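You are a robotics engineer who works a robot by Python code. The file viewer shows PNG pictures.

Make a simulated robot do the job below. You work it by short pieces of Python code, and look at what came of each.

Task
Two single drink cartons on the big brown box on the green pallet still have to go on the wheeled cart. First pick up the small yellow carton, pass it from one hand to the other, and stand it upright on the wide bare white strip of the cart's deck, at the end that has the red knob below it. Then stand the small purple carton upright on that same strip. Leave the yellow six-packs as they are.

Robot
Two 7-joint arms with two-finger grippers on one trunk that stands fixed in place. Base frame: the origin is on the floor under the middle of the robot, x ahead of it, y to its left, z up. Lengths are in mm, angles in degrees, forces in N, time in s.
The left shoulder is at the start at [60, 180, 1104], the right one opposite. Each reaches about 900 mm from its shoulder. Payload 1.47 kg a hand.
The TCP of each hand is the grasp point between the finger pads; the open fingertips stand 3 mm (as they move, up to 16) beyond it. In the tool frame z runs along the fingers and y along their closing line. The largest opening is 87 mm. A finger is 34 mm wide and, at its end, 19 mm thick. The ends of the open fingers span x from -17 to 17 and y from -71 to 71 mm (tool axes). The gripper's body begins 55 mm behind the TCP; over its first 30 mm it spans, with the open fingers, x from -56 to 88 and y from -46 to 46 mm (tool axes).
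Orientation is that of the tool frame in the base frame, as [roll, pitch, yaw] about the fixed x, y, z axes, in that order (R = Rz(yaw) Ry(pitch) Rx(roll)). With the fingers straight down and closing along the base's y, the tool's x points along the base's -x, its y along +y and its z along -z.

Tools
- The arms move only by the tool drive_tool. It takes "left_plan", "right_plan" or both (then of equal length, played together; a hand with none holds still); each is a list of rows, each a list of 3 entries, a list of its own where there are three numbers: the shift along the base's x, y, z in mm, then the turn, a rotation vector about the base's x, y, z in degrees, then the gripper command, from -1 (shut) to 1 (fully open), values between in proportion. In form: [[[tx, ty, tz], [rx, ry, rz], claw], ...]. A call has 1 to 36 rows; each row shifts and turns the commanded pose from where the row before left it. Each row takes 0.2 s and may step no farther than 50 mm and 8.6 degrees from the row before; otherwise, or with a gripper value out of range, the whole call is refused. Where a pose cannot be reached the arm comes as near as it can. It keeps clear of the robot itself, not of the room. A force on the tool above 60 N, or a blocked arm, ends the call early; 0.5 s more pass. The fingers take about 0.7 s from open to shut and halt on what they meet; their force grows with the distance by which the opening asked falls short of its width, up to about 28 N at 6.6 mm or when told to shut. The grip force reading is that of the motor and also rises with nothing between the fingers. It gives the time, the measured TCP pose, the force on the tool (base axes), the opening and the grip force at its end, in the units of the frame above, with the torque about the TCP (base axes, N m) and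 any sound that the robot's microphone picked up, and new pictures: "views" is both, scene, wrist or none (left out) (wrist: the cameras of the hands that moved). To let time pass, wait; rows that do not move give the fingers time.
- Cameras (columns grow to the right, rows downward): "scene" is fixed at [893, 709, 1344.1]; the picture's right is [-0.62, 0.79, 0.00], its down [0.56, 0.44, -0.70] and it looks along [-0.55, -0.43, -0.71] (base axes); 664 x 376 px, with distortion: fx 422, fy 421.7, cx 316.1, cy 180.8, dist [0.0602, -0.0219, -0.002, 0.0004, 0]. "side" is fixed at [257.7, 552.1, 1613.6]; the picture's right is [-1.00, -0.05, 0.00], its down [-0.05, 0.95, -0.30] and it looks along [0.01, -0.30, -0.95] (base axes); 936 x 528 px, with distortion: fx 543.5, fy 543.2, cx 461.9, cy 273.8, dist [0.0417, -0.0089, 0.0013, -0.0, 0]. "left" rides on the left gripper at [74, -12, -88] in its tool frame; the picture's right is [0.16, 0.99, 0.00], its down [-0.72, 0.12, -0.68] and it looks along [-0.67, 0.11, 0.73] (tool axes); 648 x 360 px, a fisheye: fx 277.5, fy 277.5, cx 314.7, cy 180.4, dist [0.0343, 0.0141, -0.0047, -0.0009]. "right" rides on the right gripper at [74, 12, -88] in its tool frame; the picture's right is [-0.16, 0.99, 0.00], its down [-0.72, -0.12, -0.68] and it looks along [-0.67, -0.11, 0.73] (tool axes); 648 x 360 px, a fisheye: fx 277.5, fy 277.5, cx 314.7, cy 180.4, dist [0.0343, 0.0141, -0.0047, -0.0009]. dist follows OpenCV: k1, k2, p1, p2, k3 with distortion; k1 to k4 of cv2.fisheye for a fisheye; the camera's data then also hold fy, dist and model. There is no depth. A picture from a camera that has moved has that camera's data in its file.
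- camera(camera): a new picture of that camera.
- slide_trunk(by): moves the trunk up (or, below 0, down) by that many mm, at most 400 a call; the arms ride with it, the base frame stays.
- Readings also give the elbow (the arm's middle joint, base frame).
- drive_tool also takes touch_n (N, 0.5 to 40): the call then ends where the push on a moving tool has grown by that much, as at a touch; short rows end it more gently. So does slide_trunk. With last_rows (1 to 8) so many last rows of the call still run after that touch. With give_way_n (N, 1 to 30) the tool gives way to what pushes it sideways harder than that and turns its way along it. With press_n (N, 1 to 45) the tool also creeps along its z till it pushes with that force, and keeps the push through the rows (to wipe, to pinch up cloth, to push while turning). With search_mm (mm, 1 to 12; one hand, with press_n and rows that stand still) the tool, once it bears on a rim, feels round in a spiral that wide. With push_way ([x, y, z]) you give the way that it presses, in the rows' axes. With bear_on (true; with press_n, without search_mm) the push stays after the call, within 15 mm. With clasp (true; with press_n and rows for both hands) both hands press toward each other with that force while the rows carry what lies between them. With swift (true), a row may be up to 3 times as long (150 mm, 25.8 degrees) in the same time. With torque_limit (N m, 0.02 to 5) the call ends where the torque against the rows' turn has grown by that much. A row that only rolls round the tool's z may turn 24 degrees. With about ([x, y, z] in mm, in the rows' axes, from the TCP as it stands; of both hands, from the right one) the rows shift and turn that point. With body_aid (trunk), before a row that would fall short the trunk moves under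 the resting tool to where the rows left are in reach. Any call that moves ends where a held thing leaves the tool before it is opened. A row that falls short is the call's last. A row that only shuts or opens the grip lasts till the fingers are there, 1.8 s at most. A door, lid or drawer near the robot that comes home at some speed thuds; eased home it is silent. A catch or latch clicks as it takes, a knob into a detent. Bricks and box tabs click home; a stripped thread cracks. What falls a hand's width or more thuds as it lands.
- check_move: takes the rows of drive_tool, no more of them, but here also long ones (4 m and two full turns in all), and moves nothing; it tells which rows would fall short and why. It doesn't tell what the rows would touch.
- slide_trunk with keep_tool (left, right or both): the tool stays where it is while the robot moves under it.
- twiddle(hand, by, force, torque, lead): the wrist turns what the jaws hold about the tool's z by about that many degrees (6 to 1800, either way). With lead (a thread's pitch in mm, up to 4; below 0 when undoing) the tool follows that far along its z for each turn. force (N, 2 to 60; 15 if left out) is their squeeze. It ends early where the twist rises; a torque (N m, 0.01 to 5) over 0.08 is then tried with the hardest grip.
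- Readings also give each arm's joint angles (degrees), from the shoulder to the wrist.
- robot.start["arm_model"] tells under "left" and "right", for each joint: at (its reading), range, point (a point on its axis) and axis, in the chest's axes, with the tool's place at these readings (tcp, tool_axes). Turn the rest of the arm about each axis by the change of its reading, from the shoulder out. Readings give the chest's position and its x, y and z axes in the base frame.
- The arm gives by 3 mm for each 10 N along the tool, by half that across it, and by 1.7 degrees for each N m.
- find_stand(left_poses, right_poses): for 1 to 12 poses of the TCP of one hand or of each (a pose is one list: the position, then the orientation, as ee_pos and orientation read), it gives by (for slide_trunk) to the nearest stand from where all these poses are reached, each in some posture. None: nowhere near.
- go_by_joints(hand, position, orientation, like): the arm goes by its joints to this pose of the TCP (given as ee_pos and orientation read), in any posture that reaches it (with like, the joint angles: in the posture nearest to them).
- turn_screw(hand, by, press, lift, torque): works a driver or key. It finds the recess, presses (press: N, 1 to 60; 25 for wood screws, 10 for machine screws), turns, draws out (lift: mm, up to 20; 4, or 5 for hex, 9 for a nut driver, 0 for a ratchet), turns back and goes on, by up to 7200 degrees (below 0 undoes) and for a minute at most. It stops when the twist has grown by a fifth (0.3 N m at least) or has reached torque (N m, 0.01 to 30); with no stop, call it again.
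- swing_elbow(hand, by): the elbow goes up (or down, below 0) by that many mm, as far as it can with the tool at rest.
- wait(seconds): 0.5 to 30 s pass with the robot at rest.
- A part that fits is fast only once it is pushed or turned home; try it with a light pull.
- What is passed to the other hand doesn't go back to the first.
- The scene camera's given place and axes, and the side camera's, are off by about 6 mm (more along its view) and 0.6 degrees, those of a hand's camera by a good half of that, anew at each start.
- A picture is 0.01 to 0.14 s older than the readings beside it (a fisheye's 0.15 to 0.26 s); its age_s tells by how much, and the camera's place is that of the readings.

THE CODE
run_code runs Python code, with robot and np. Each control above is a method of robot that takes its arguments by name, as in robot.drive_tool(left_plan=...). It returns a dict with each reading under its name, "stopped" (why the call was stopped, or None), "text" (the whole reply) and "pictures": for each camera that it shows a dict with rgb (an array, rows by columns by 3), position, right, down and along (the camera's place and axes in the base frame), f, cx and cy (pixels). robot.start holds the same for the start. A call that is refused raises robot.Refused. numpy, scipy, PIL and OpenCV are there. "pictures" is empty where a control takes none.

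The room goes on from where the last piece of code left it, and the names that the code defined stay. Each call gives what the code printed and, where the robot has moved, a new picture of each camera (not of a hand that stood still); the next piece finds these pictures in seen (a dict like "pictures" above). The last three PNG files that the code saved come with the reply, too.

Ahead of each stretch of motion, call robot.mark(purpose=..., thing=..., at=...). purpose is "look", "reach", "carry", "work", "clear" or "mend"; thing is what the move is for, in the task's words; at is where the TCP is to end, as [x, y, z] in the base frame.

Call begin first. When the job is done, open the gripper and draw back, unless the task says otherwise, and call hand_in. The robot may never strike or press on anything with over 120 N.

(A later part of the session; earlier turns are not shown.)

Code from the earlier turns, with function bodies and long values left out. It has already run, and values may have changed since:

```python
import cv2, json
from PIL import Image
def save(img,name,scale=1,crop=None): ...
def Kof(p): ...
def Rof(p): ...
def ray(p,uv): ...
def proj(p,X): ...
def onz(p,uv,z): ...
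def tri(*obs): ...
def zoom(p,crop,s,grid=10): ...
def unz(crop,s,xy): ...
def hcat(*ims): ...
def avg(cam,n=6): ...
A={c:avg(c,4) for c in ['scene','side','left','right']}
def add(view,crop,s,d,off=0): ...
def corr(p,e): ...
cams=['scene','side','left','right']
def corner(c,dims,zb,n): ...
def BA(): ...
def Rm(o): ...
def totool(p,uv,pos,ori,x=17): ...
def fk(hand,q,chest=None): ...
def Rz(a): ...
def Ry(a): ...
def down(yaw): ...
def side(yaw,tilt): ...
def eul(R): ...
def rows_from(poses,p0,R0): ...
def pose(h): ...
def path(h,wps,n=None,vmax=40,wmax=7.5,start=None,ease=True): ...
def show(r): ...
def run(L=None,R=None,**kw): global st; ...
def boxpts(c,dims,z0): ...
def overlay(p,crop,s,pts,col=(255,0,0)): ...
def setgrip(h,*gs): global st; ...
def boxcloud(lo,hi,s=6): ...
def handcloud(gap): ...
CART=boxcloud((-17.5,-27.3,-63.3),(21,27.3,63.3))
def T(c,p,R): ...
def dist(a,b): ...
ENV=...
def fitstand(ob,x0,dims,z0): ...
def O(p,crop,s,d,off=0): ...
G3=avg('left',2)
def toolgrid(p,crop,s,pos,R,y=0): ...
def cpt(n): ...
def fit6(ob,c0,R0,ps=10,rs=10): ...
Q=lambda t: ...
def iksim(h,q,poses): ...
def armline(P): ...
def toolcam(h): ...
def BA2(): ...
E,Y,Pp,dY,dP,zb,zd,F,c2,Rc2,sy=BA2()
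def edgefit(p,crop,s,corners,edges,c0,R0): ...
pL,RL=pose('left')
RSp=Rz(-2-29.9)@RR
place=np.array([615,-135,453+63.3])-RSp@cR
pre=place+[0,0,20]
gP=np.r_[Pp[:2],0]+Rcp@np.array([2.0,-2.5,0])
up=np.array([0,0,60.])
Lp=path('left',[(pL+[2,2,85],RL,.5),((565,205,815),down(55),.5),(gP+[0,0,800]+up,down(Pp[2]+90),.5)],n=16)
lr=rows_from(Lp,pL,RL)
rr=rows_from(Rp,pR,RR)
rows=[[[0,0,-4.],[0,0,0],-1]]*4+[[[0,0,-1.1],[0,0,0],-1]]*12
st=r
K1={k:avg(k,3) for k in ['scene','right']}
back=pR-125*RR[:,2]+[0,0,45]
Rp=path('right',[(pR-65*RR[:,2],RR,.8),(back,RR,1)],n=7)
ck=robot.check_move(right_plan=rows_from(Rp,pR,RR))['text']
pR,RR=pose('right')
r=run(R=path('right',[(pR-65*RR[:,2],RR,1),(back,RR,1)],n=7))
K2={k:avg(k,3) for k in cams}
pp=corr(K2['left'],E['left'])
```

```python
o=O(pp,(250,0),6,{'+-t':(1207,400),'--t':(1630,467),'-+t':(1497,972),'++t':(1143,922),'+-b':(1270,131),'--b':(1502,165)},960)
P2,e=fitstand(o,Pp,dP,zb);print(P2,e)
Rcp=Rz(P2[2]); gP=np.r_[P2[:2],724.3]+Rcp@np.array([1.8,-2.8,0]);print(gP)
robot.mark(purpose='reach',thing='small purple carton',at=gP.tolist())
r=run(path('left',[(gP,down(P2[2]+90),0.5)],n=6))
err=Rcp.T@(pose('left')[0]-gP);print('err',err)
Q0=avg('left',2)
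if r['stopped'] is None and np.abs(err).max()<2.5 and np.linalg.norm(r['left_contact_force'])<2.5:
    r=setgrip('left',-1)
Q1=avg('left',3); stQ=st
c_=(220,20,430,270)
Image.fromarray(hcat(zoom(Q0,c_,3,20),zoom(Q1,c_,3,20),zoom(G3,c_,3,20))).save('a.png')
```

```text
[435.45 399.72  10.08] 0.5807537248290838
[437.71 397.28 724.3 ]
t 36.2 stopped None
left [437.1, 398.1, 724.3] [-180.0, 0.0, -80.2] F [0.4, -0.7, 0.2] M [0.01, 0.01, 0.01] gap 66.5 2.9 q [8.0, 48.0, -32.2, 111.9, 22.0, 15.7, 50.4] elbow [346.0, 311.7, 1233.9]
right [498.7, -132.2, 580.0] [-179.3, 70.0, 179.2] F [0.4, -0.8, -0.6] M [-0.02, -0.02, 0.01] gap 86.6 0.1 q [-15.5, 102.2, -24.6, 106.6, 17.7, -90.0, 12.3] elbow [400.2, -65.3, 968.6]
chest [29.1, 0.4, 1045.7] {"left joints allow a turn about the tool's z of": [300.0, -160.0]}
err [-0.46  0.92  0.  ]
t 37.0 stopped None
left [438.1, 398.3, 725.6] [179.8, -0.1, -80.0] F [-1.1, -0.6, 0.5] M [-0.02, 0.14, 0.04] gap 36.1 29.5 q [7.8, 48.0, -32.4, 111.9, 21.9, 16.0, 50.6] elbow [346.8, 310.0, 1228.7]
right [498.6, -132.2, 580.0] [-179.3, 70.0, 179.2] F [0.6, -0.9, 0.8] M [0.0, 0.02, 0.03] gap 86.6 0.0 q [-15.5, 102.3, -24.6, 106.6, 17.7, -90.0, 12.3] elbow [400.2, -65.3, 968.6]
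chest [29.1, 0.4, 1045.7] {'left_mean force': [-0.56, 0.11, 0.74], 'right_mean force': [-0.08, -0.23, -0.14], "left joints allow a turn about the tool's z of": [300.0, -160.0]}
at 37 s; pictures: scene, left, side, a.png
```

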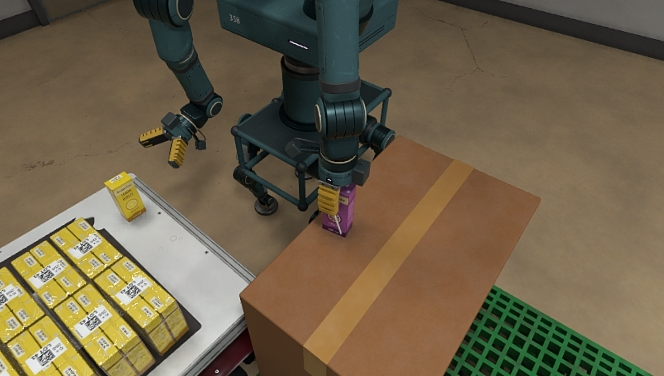

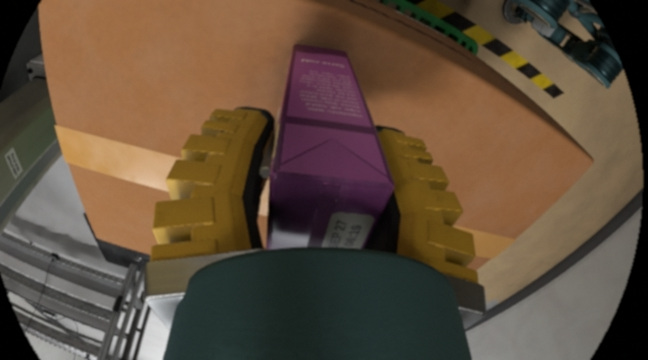

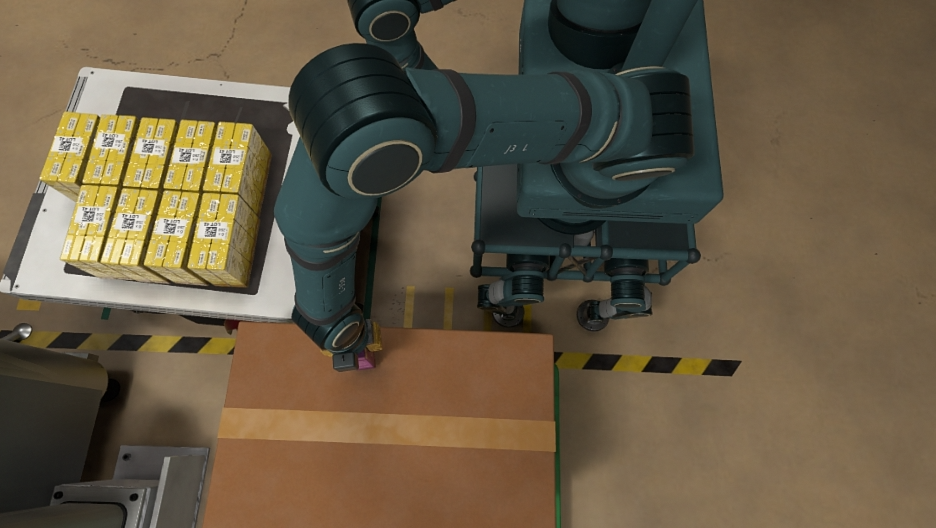

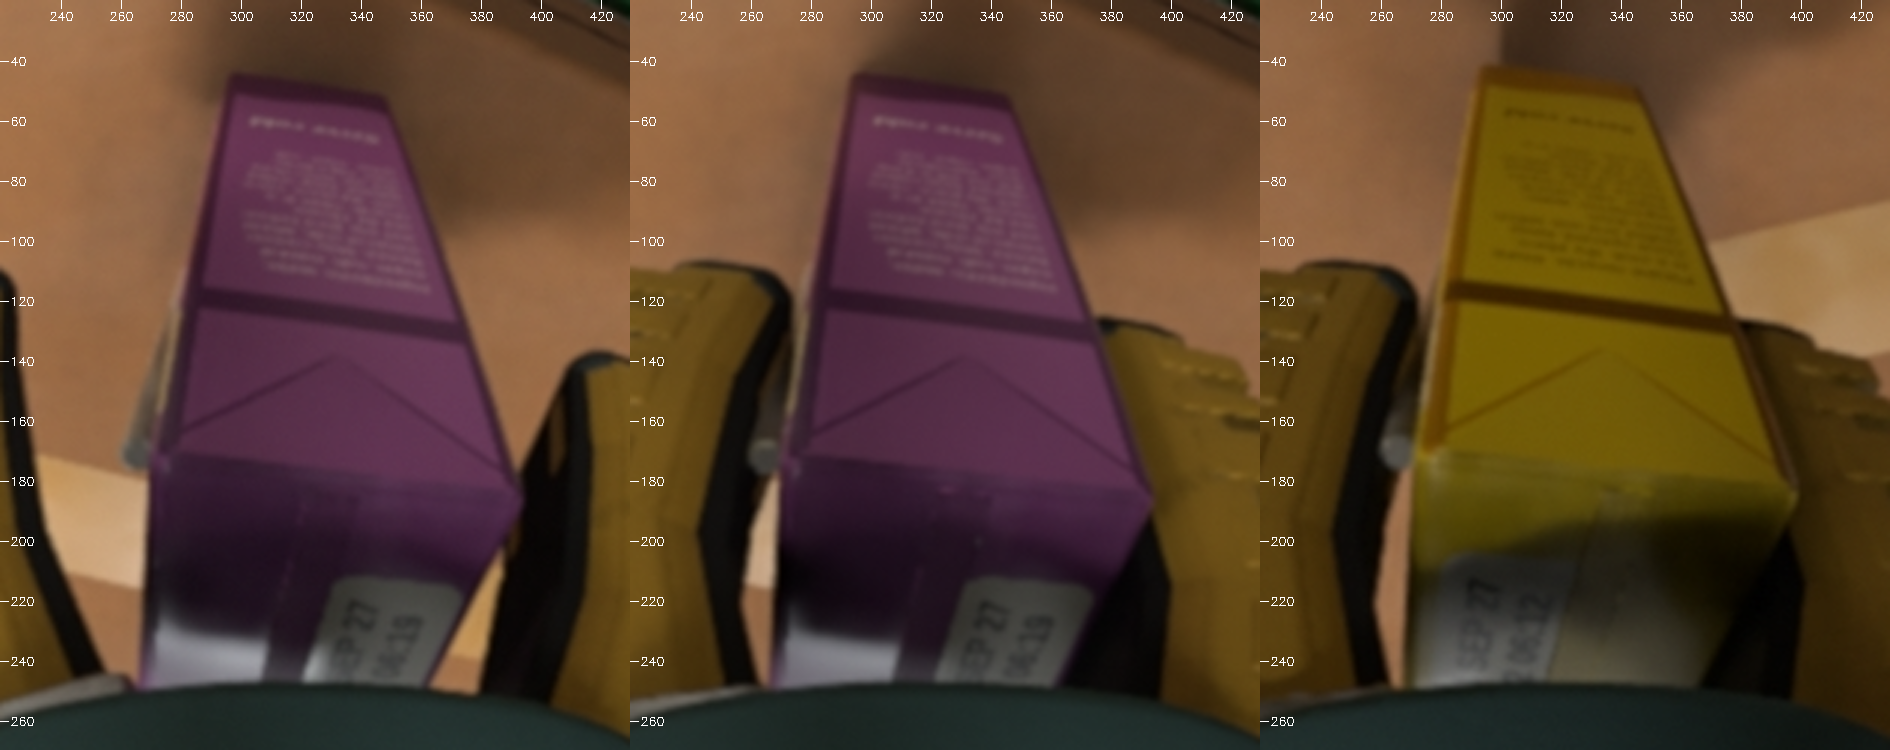

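```python
pL,RL=pose('left');pR,RR=pose('right')
cP=RL.T@(np.r_[P2[:2],zb+63.5]-pL);RcP=RL.T@Rcp
RLp=Rz(-13.5)@RL
placeP=np.r_[(np.array([638,150,0])-RLp@cP)[:2],546.2]
Lp=path('left',[(pL+[8,0,35],RL,-1),((545,392,768),Rz(-4)@RL,-1),((618,330,765),Rz(-8)@RL,-1),((638,235,735),Rz(-11)@RL,-1),(placeP+[0,8,75],RLp,-1),(placeP+[0,0,14],RLp,-1)],vmax=30)
rr=T(handcloud(87),pR,RR)
ra=armline(fk('right',st['right_joint angles'])[2])
sim=iksim('left',st['left_joint angles'],Lp)
for (p,R,g),(q,P_) in zip(Lp,sim):
    l=np.vstack([T(handcloud(36),p,R),T(CART,p+R@cP,R@RcP)])
    print(p,'LR %.0f arms %.0f'%(dist(l,rr),dist(ra,armline(P_))),{k:int(dist(ENV[k],l)) for k in('box','deck','packs')},q.round())
lr=rows_from(Lp,pL,RL)
ck=robot.check_move(left_plan=lr+[[[0,0,-20],[0,0,0],-1]])['text'];print(ck,placeP)
```

```text
[439.32 398.3  740.22] LR 396 arms 342 {'box': 12, 'deck': 212, 'packs': 308} [  6.  46. -34. 112.  21.  18.  51.]
[445.72 398.3  760.36] LR 404 arms 342 {'box': 32, 'deck': 228, 'packs': 308} [  3.  45. -36. 112.  21.  20.  53.]
[464.94 397.75 764.32] LR 409 arms 342 {'box': 36, 'deck': 228, 'packs': 293} [  2.  46. -37. 109.  20.  23.  54.]
[497.5  396.1  766.75] LR 414 arms 342 {'box': 39, 'deck': 226, 'packs': 266} [  1.  49. -37. 103.  20.  28.  55.]
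[531.68 393.5  767.88] LR 420 arms 342 {'box': 40, 'deck': 226, 'packs': 239} [  0.  52. -37.  96.  19.  32.  57.]
[558.65 388.08 767.91] LR 424 arms 342 {'box': 40, 'deck': 224, 'packs': 217} [ -0.  54. -37.  90.  19.  35.  59.]
[584.91 371.46 767.29] LR 416 arms 341 {'box': 39, 'deck': 221, 'packs': 190} [ -2.  57. -37.  85.  19.  38.  61.]
[607.08 348.34 766.16] LR 398 arms 338 {'box': 38, 'deck': 217, 'packs': 162} [ -3.  60. -37.  82.  19.  40.  63.]
[619.96 324.95 764.51] LR 378 arms 334 {'box': 36, 'deck': 215, 'packs': 141} [ -5.  61. -37.  80.  19.  41.  65.]
[628.04 297.84 759.21] LR 353 arms 327 {'box': 38, 'deck': 210, 'packs': 123} [ -7.  63. -37.  79.  19.  41.  67.]
[634.14 268.17 750.03] LR 325 arms 317 {'box': 56, 'deck': 201, 'packs': 107} [-10.  65. -36.  78.  19.  41.  69.]
[637.59 241.43 738.55] LR 299 arms 301 {'box': 78, 'deck': 189, 'packs': 97} [-11.  67. -36.  78.  20.  40.  70.]
[638.6  220.12 724.27] LR 277 arms 284 {'box': 99, 'deck': 175, 'packs': 87} [-12.  70. -35.  77.  20.  39.  71.]
[639.29 199.51 703.46] LR 256 arms 266 {'box': 119, 'deck': 154, 'packs': 76} [-13.  73. -34.  76.  21.  38.  73.]
[639.81 180.88 678.12] LR 236 arms 247 {'box': 138, 'deck': 129, 'packs': 70} [-13.  76. -33.  74.  21.  37.  74.]
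[640.12 165.95 650.58] LR 208 arms 230 {'box': 143, 'deck': 101, 'packs': 68} [-13.  80. -33.  71.  22.  36.  75.]
[640.24 156.45 623.19] LR 184 arms 218 {'box': 140, 'deck': 74, 'packs': 49} [-12.  84. -32.  67.  22.  35.  76.]
[640.24 151.1  595.7 ] LR 165 arms 208 {'box': 140, 'deck': 47, 'packs': 42} [-11.  88. -32.  63.  22.  35.  76.]
[640.24 148.4  572.23] LR 153 arms 202 {'box': 141, 'deck': 23, 'packs': 42} [-10.  92. -32.  59.  22.  35.  77.]
[640.24 148.   560.2 ] LR 148 arms 201 {'box': 142, 'deck': 11, 'packs': 42} [ -9.  93. -32.  57.  22.  35.  77.]
every row is in reach [640.24 148.   546.2 ]
at 37 s; pictures: scene, side
```

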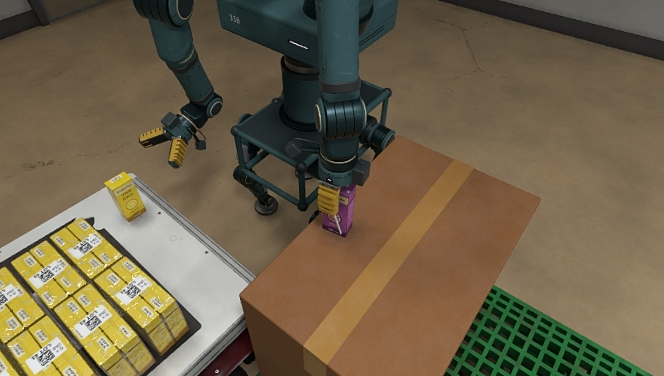

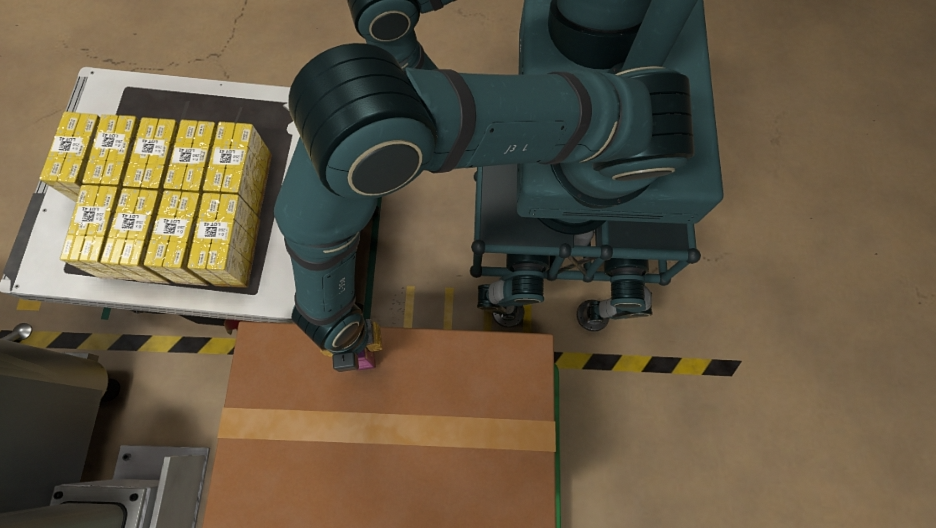

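```python
robot.mark(purpose='carry',thing='small purple carton, to the white strip',at=placeP.tolist())
r=run(Lp)
Q2=avg('left',2)
z=pose('left')[0][2]
if r['stopped'] is None and r['left_finger_gap']>33 and np.linalg.norm(pose('left')[0]-placeP-[0,0,14])<6:
    d=(z-551)/3
    r=robot.drive_tool(left_plan=[[[0,0,-d],[0,0,0],-1]]*3+[[[0,0,-1.1],[0,0,0],-1]]*10,touch_n=3);st=r;show(r)
Q3={k:avg(k,3) for k in ['left','scene','side']}
Image.fromarray(hcat(zoom(Q2,c_,2,20),zoom(Q3['left'],c_,2,20),zoom(Q3['scene'],(140,190,250,310),7,20))).save('a.png')
```

```text
t 41.5 stopped None
left [640.9, 148.4, 560.2] [-179.9, -0.2, -93.1] F [0.7, -0.1, -2.8] M [-0.02, 0.02, -0.01] gap 36.1 29.2 q [-8.9, 93.1, -32.1, 57.6, 22.4, 34.5, 77.5] elbow [421.5, 128.8, 1011.0]
right [498.8, -132.2, 580.0] [-179.2, 69.9, 179.1] F [-0.5, 0.0, -1.0] M [0.01, 0.01, 0.03] gap 86.6 0.1 q [-15.5, 102.2, -24.6, 106.6, 17.7, -90.0, 12.3] elbow [400.2, -65.3, 968.6]
chest [29.3, 0.4, 1045.7] {"left joints allow a turn about the tool's z of": [290.0, -110.0]}
t 44.0 stopped stopped in row 10 (left hand): the force on the tool changed by as much as was asked; the commanded pose now lies on the row's line, as far along as the tool got
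left [640.1, 147.4, 545.7] [-179.9, -0.1, -93.1] F [-0.1, -0.5, -2.4] M [-0.01, 0.01, -0.02] gap 36.1 29.5 q [-8.0, 95.4, -32.3, 54.6, 22.3, 34.9, 78.0] elbow [420.0, 127.5, 989.9]
right [499.5, -133.3, 579.1] [-179.2, 69.9, 179.1] F [0.4, -0.2, -0.3] M [-0.02, 0.0, -0.02] gap 86.6 0.1 q [-15.5, 102.3, -24.6, 106.6, 17.7, -90.0, 12.3] elbow [400.2, -65.3, 968.6]
chest [29.2, 0.4, 1045.7] {"left joints allow a turn about the tool's z of": [290.0, -110.0], 'stopped in row 10 (left hand)': "the force on the tool changed by as much as was asked; the commanded pose now lies on the row's line, as far along as the tool got"}
at 44 s; pictures: scene, left, side, a.png
```

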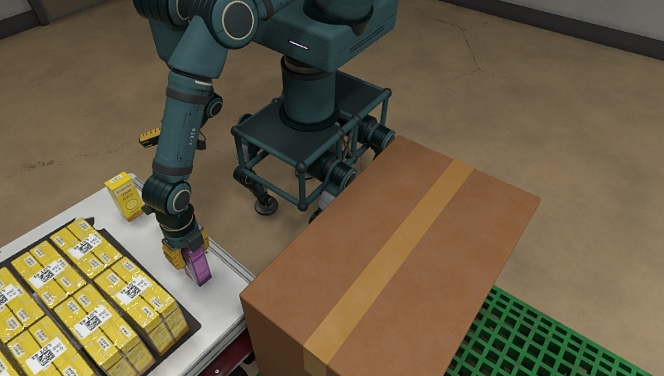

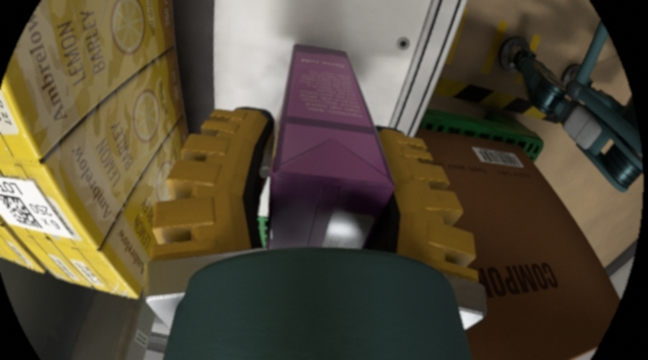

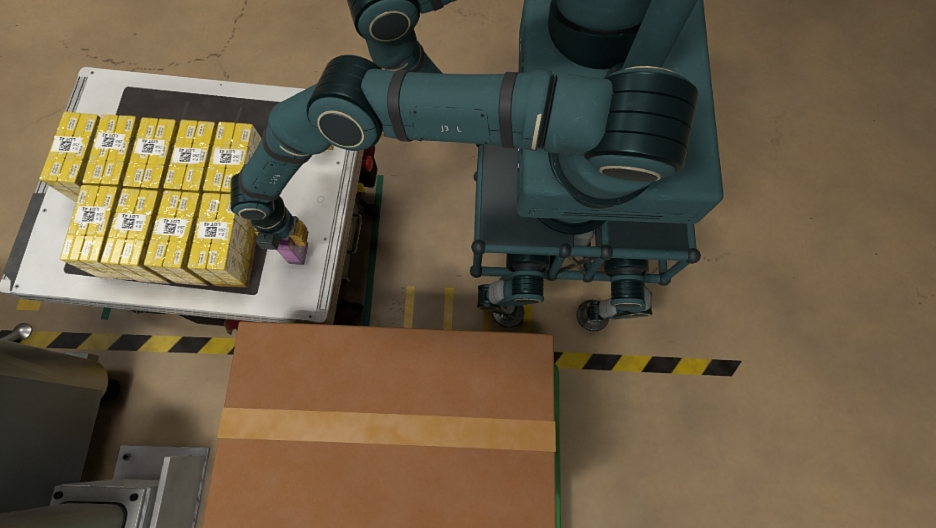

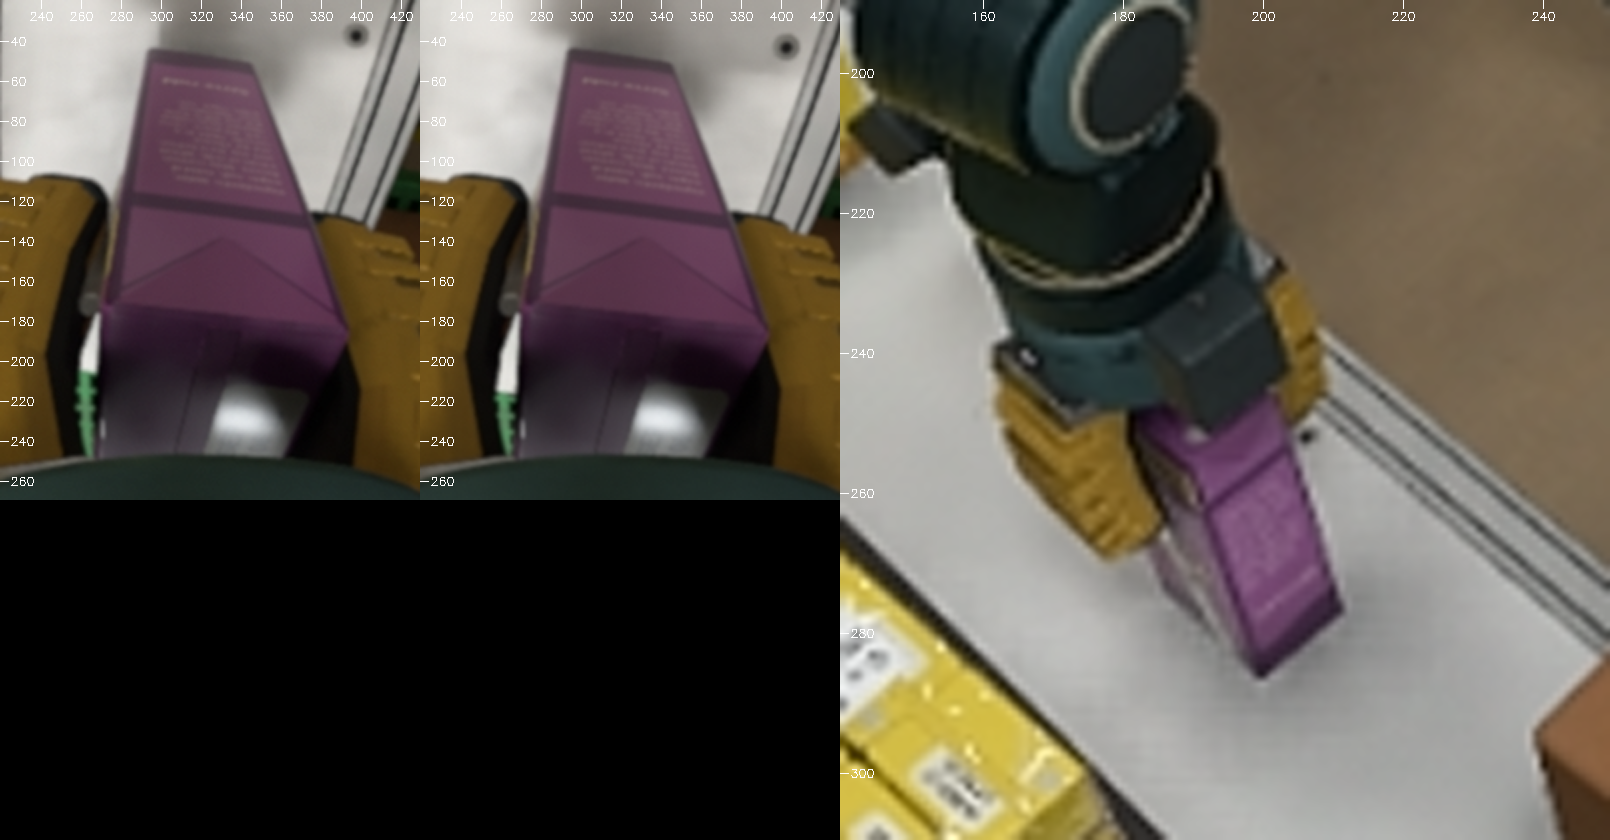

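```python
pL,RL=pose('left')
end=pL+[-45,25,185]
robot.mark(purpose='clear',thing='small purple carton',at=end.tolist())
r=setgrip('left',0.5)
pL,RL=pose('left')
Lp=path('left',[(pL+[0,0,75],RL,.5),(end,RL,1)],n=8)
r=run(Lp)
Z={k:avg(k,3) for k in cams}
Image.fromarray(hcat(zoom(Z['scene'],(60,150,260,320),5,20),zoom(Z['side'],(230,80,400,300),4,20))).save('a.png')
def diff(a_,b_,crop):
    x0,y0,x1,y1=crop;a_=a_['rgb'][y0:y1,x0:x1].astype(float);b_=b_['rgb'][y0:y1,x0:x1].astype(float)
    b_*=np.median(a_/(b_+1),axis=(0,1));return cv2.resize(np.clip(np.abs(a_-b_)*3,0,255).astype(np.uint8),None,fx=2,fy=2)
Image.fromarray(diff(A['scene'],Z['scene'],(0,100,664,376))).save('b.png')
```

```text
t 45.0 stopped None
left [640.1, 147.5, 545.7] [-179.9, -0.1, -93.1] F [0.1, -0.3, -0.1] M [-0.02, 0.0, 0.0] gap 66.6 3.3 q [-8.0, 95.5, -32.3, 54.5, 22.3, 35.0, 78.1] elbow [420.0, 127.5, 989.9]
right [499.4, -133.3, 579.2] [-179.2, 70.1, 179.1] F [0.6, -0.7, -1.0] M [0.02, -0.04, 0.03] gap 86.6 0.0 q [-15.5, 102.3, -24.6, 106.6, 17.7, -90.0, 12.3] elbow [400.2, -65.3, 968.6]
chest [29.1, 0.4, 1045.7] {'left_mean force': [-0.04, -0.07, -0.63], 'right_mean force': [0.19, -0.09, 0.36], "left joints allow a turn about the tool's z of": [290.0, -110.0]}
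t 46.9 stopped None
left [595.3, 172.2, 731.1] [-179.9, 0.1, -93.3] F [0.3, 0.4, -0.2] M [-0.01, -0.02, 0.01] gap 84.6 0.1 q [-19.3, 65.7, -34.0, 90.0, 20.3, 31.3, 72.5] elbow [393.2, 130.0, 1190.8]
right [499.4, -133.2, 579.2] [-179.1, 70.0, 179.0] F [-0.4, 0.0, -0.1] M [0.01, -0.01, 0.02] gap 86.6 0.1 q [-15.5, 102.3, -24.6, 106.5, 17.7, -90.0, 12.3] elbow [400.2, -65.3, 968.6]
chest [29.1, 0.5, 1045.7] {"left joints allow a turn about the tool's z of": [300.0, -130.0]}
at 47 s; pictures: scene, left, side, a.png, b.png
```

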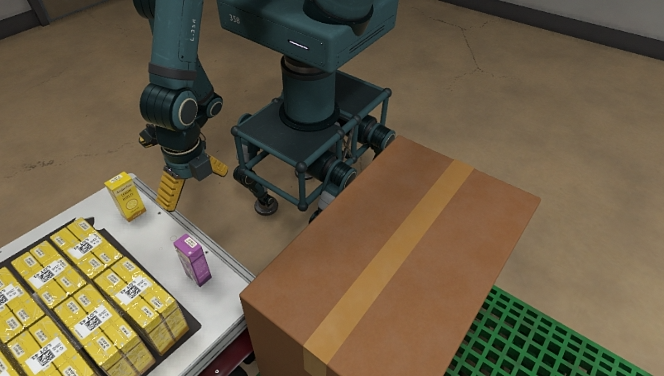

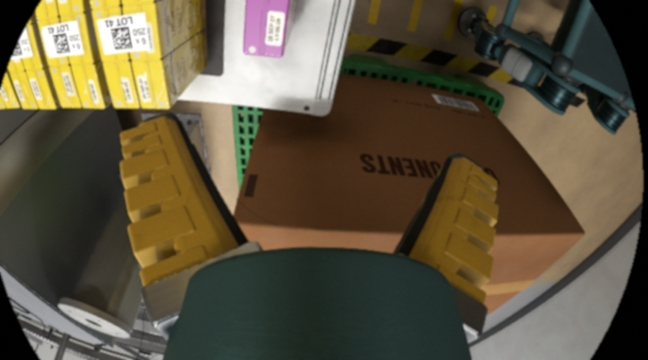

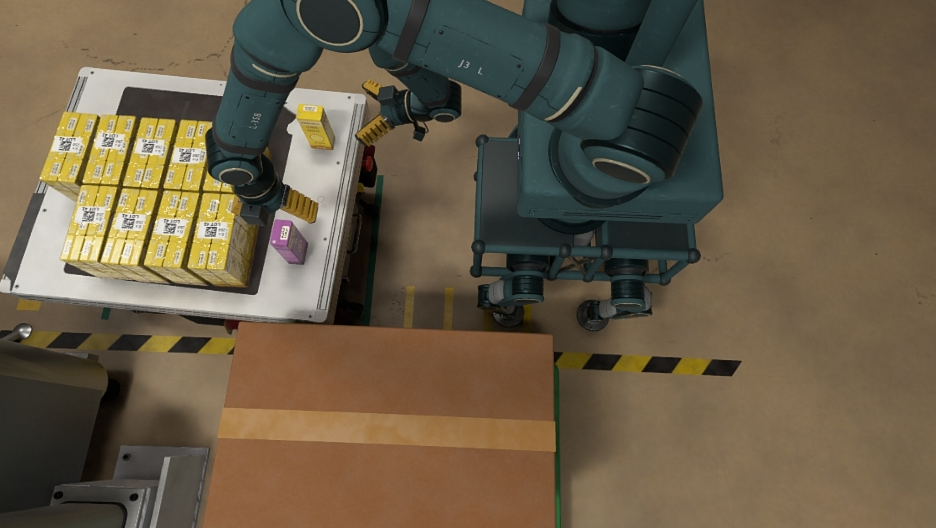

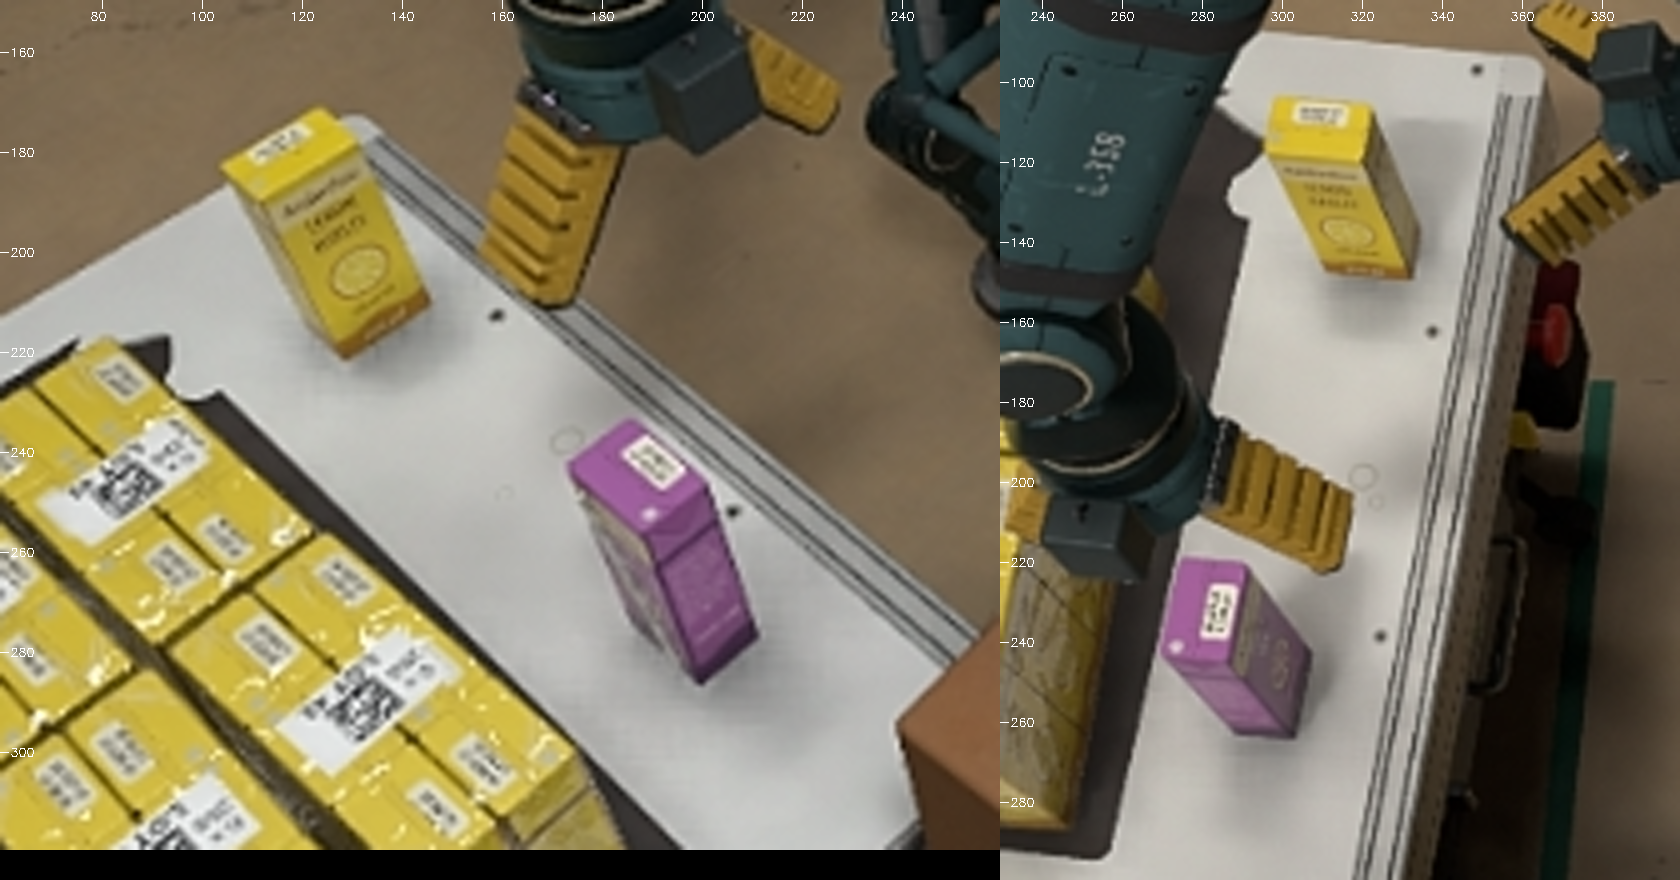

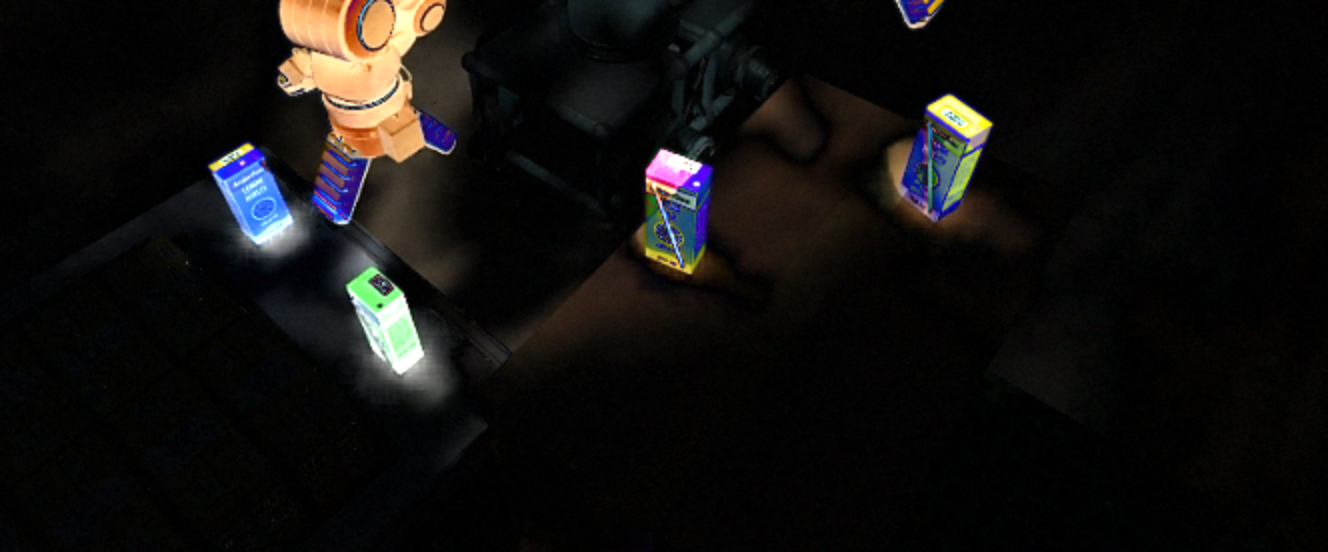

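Request:
hand_in()

```text
Handed in.
```

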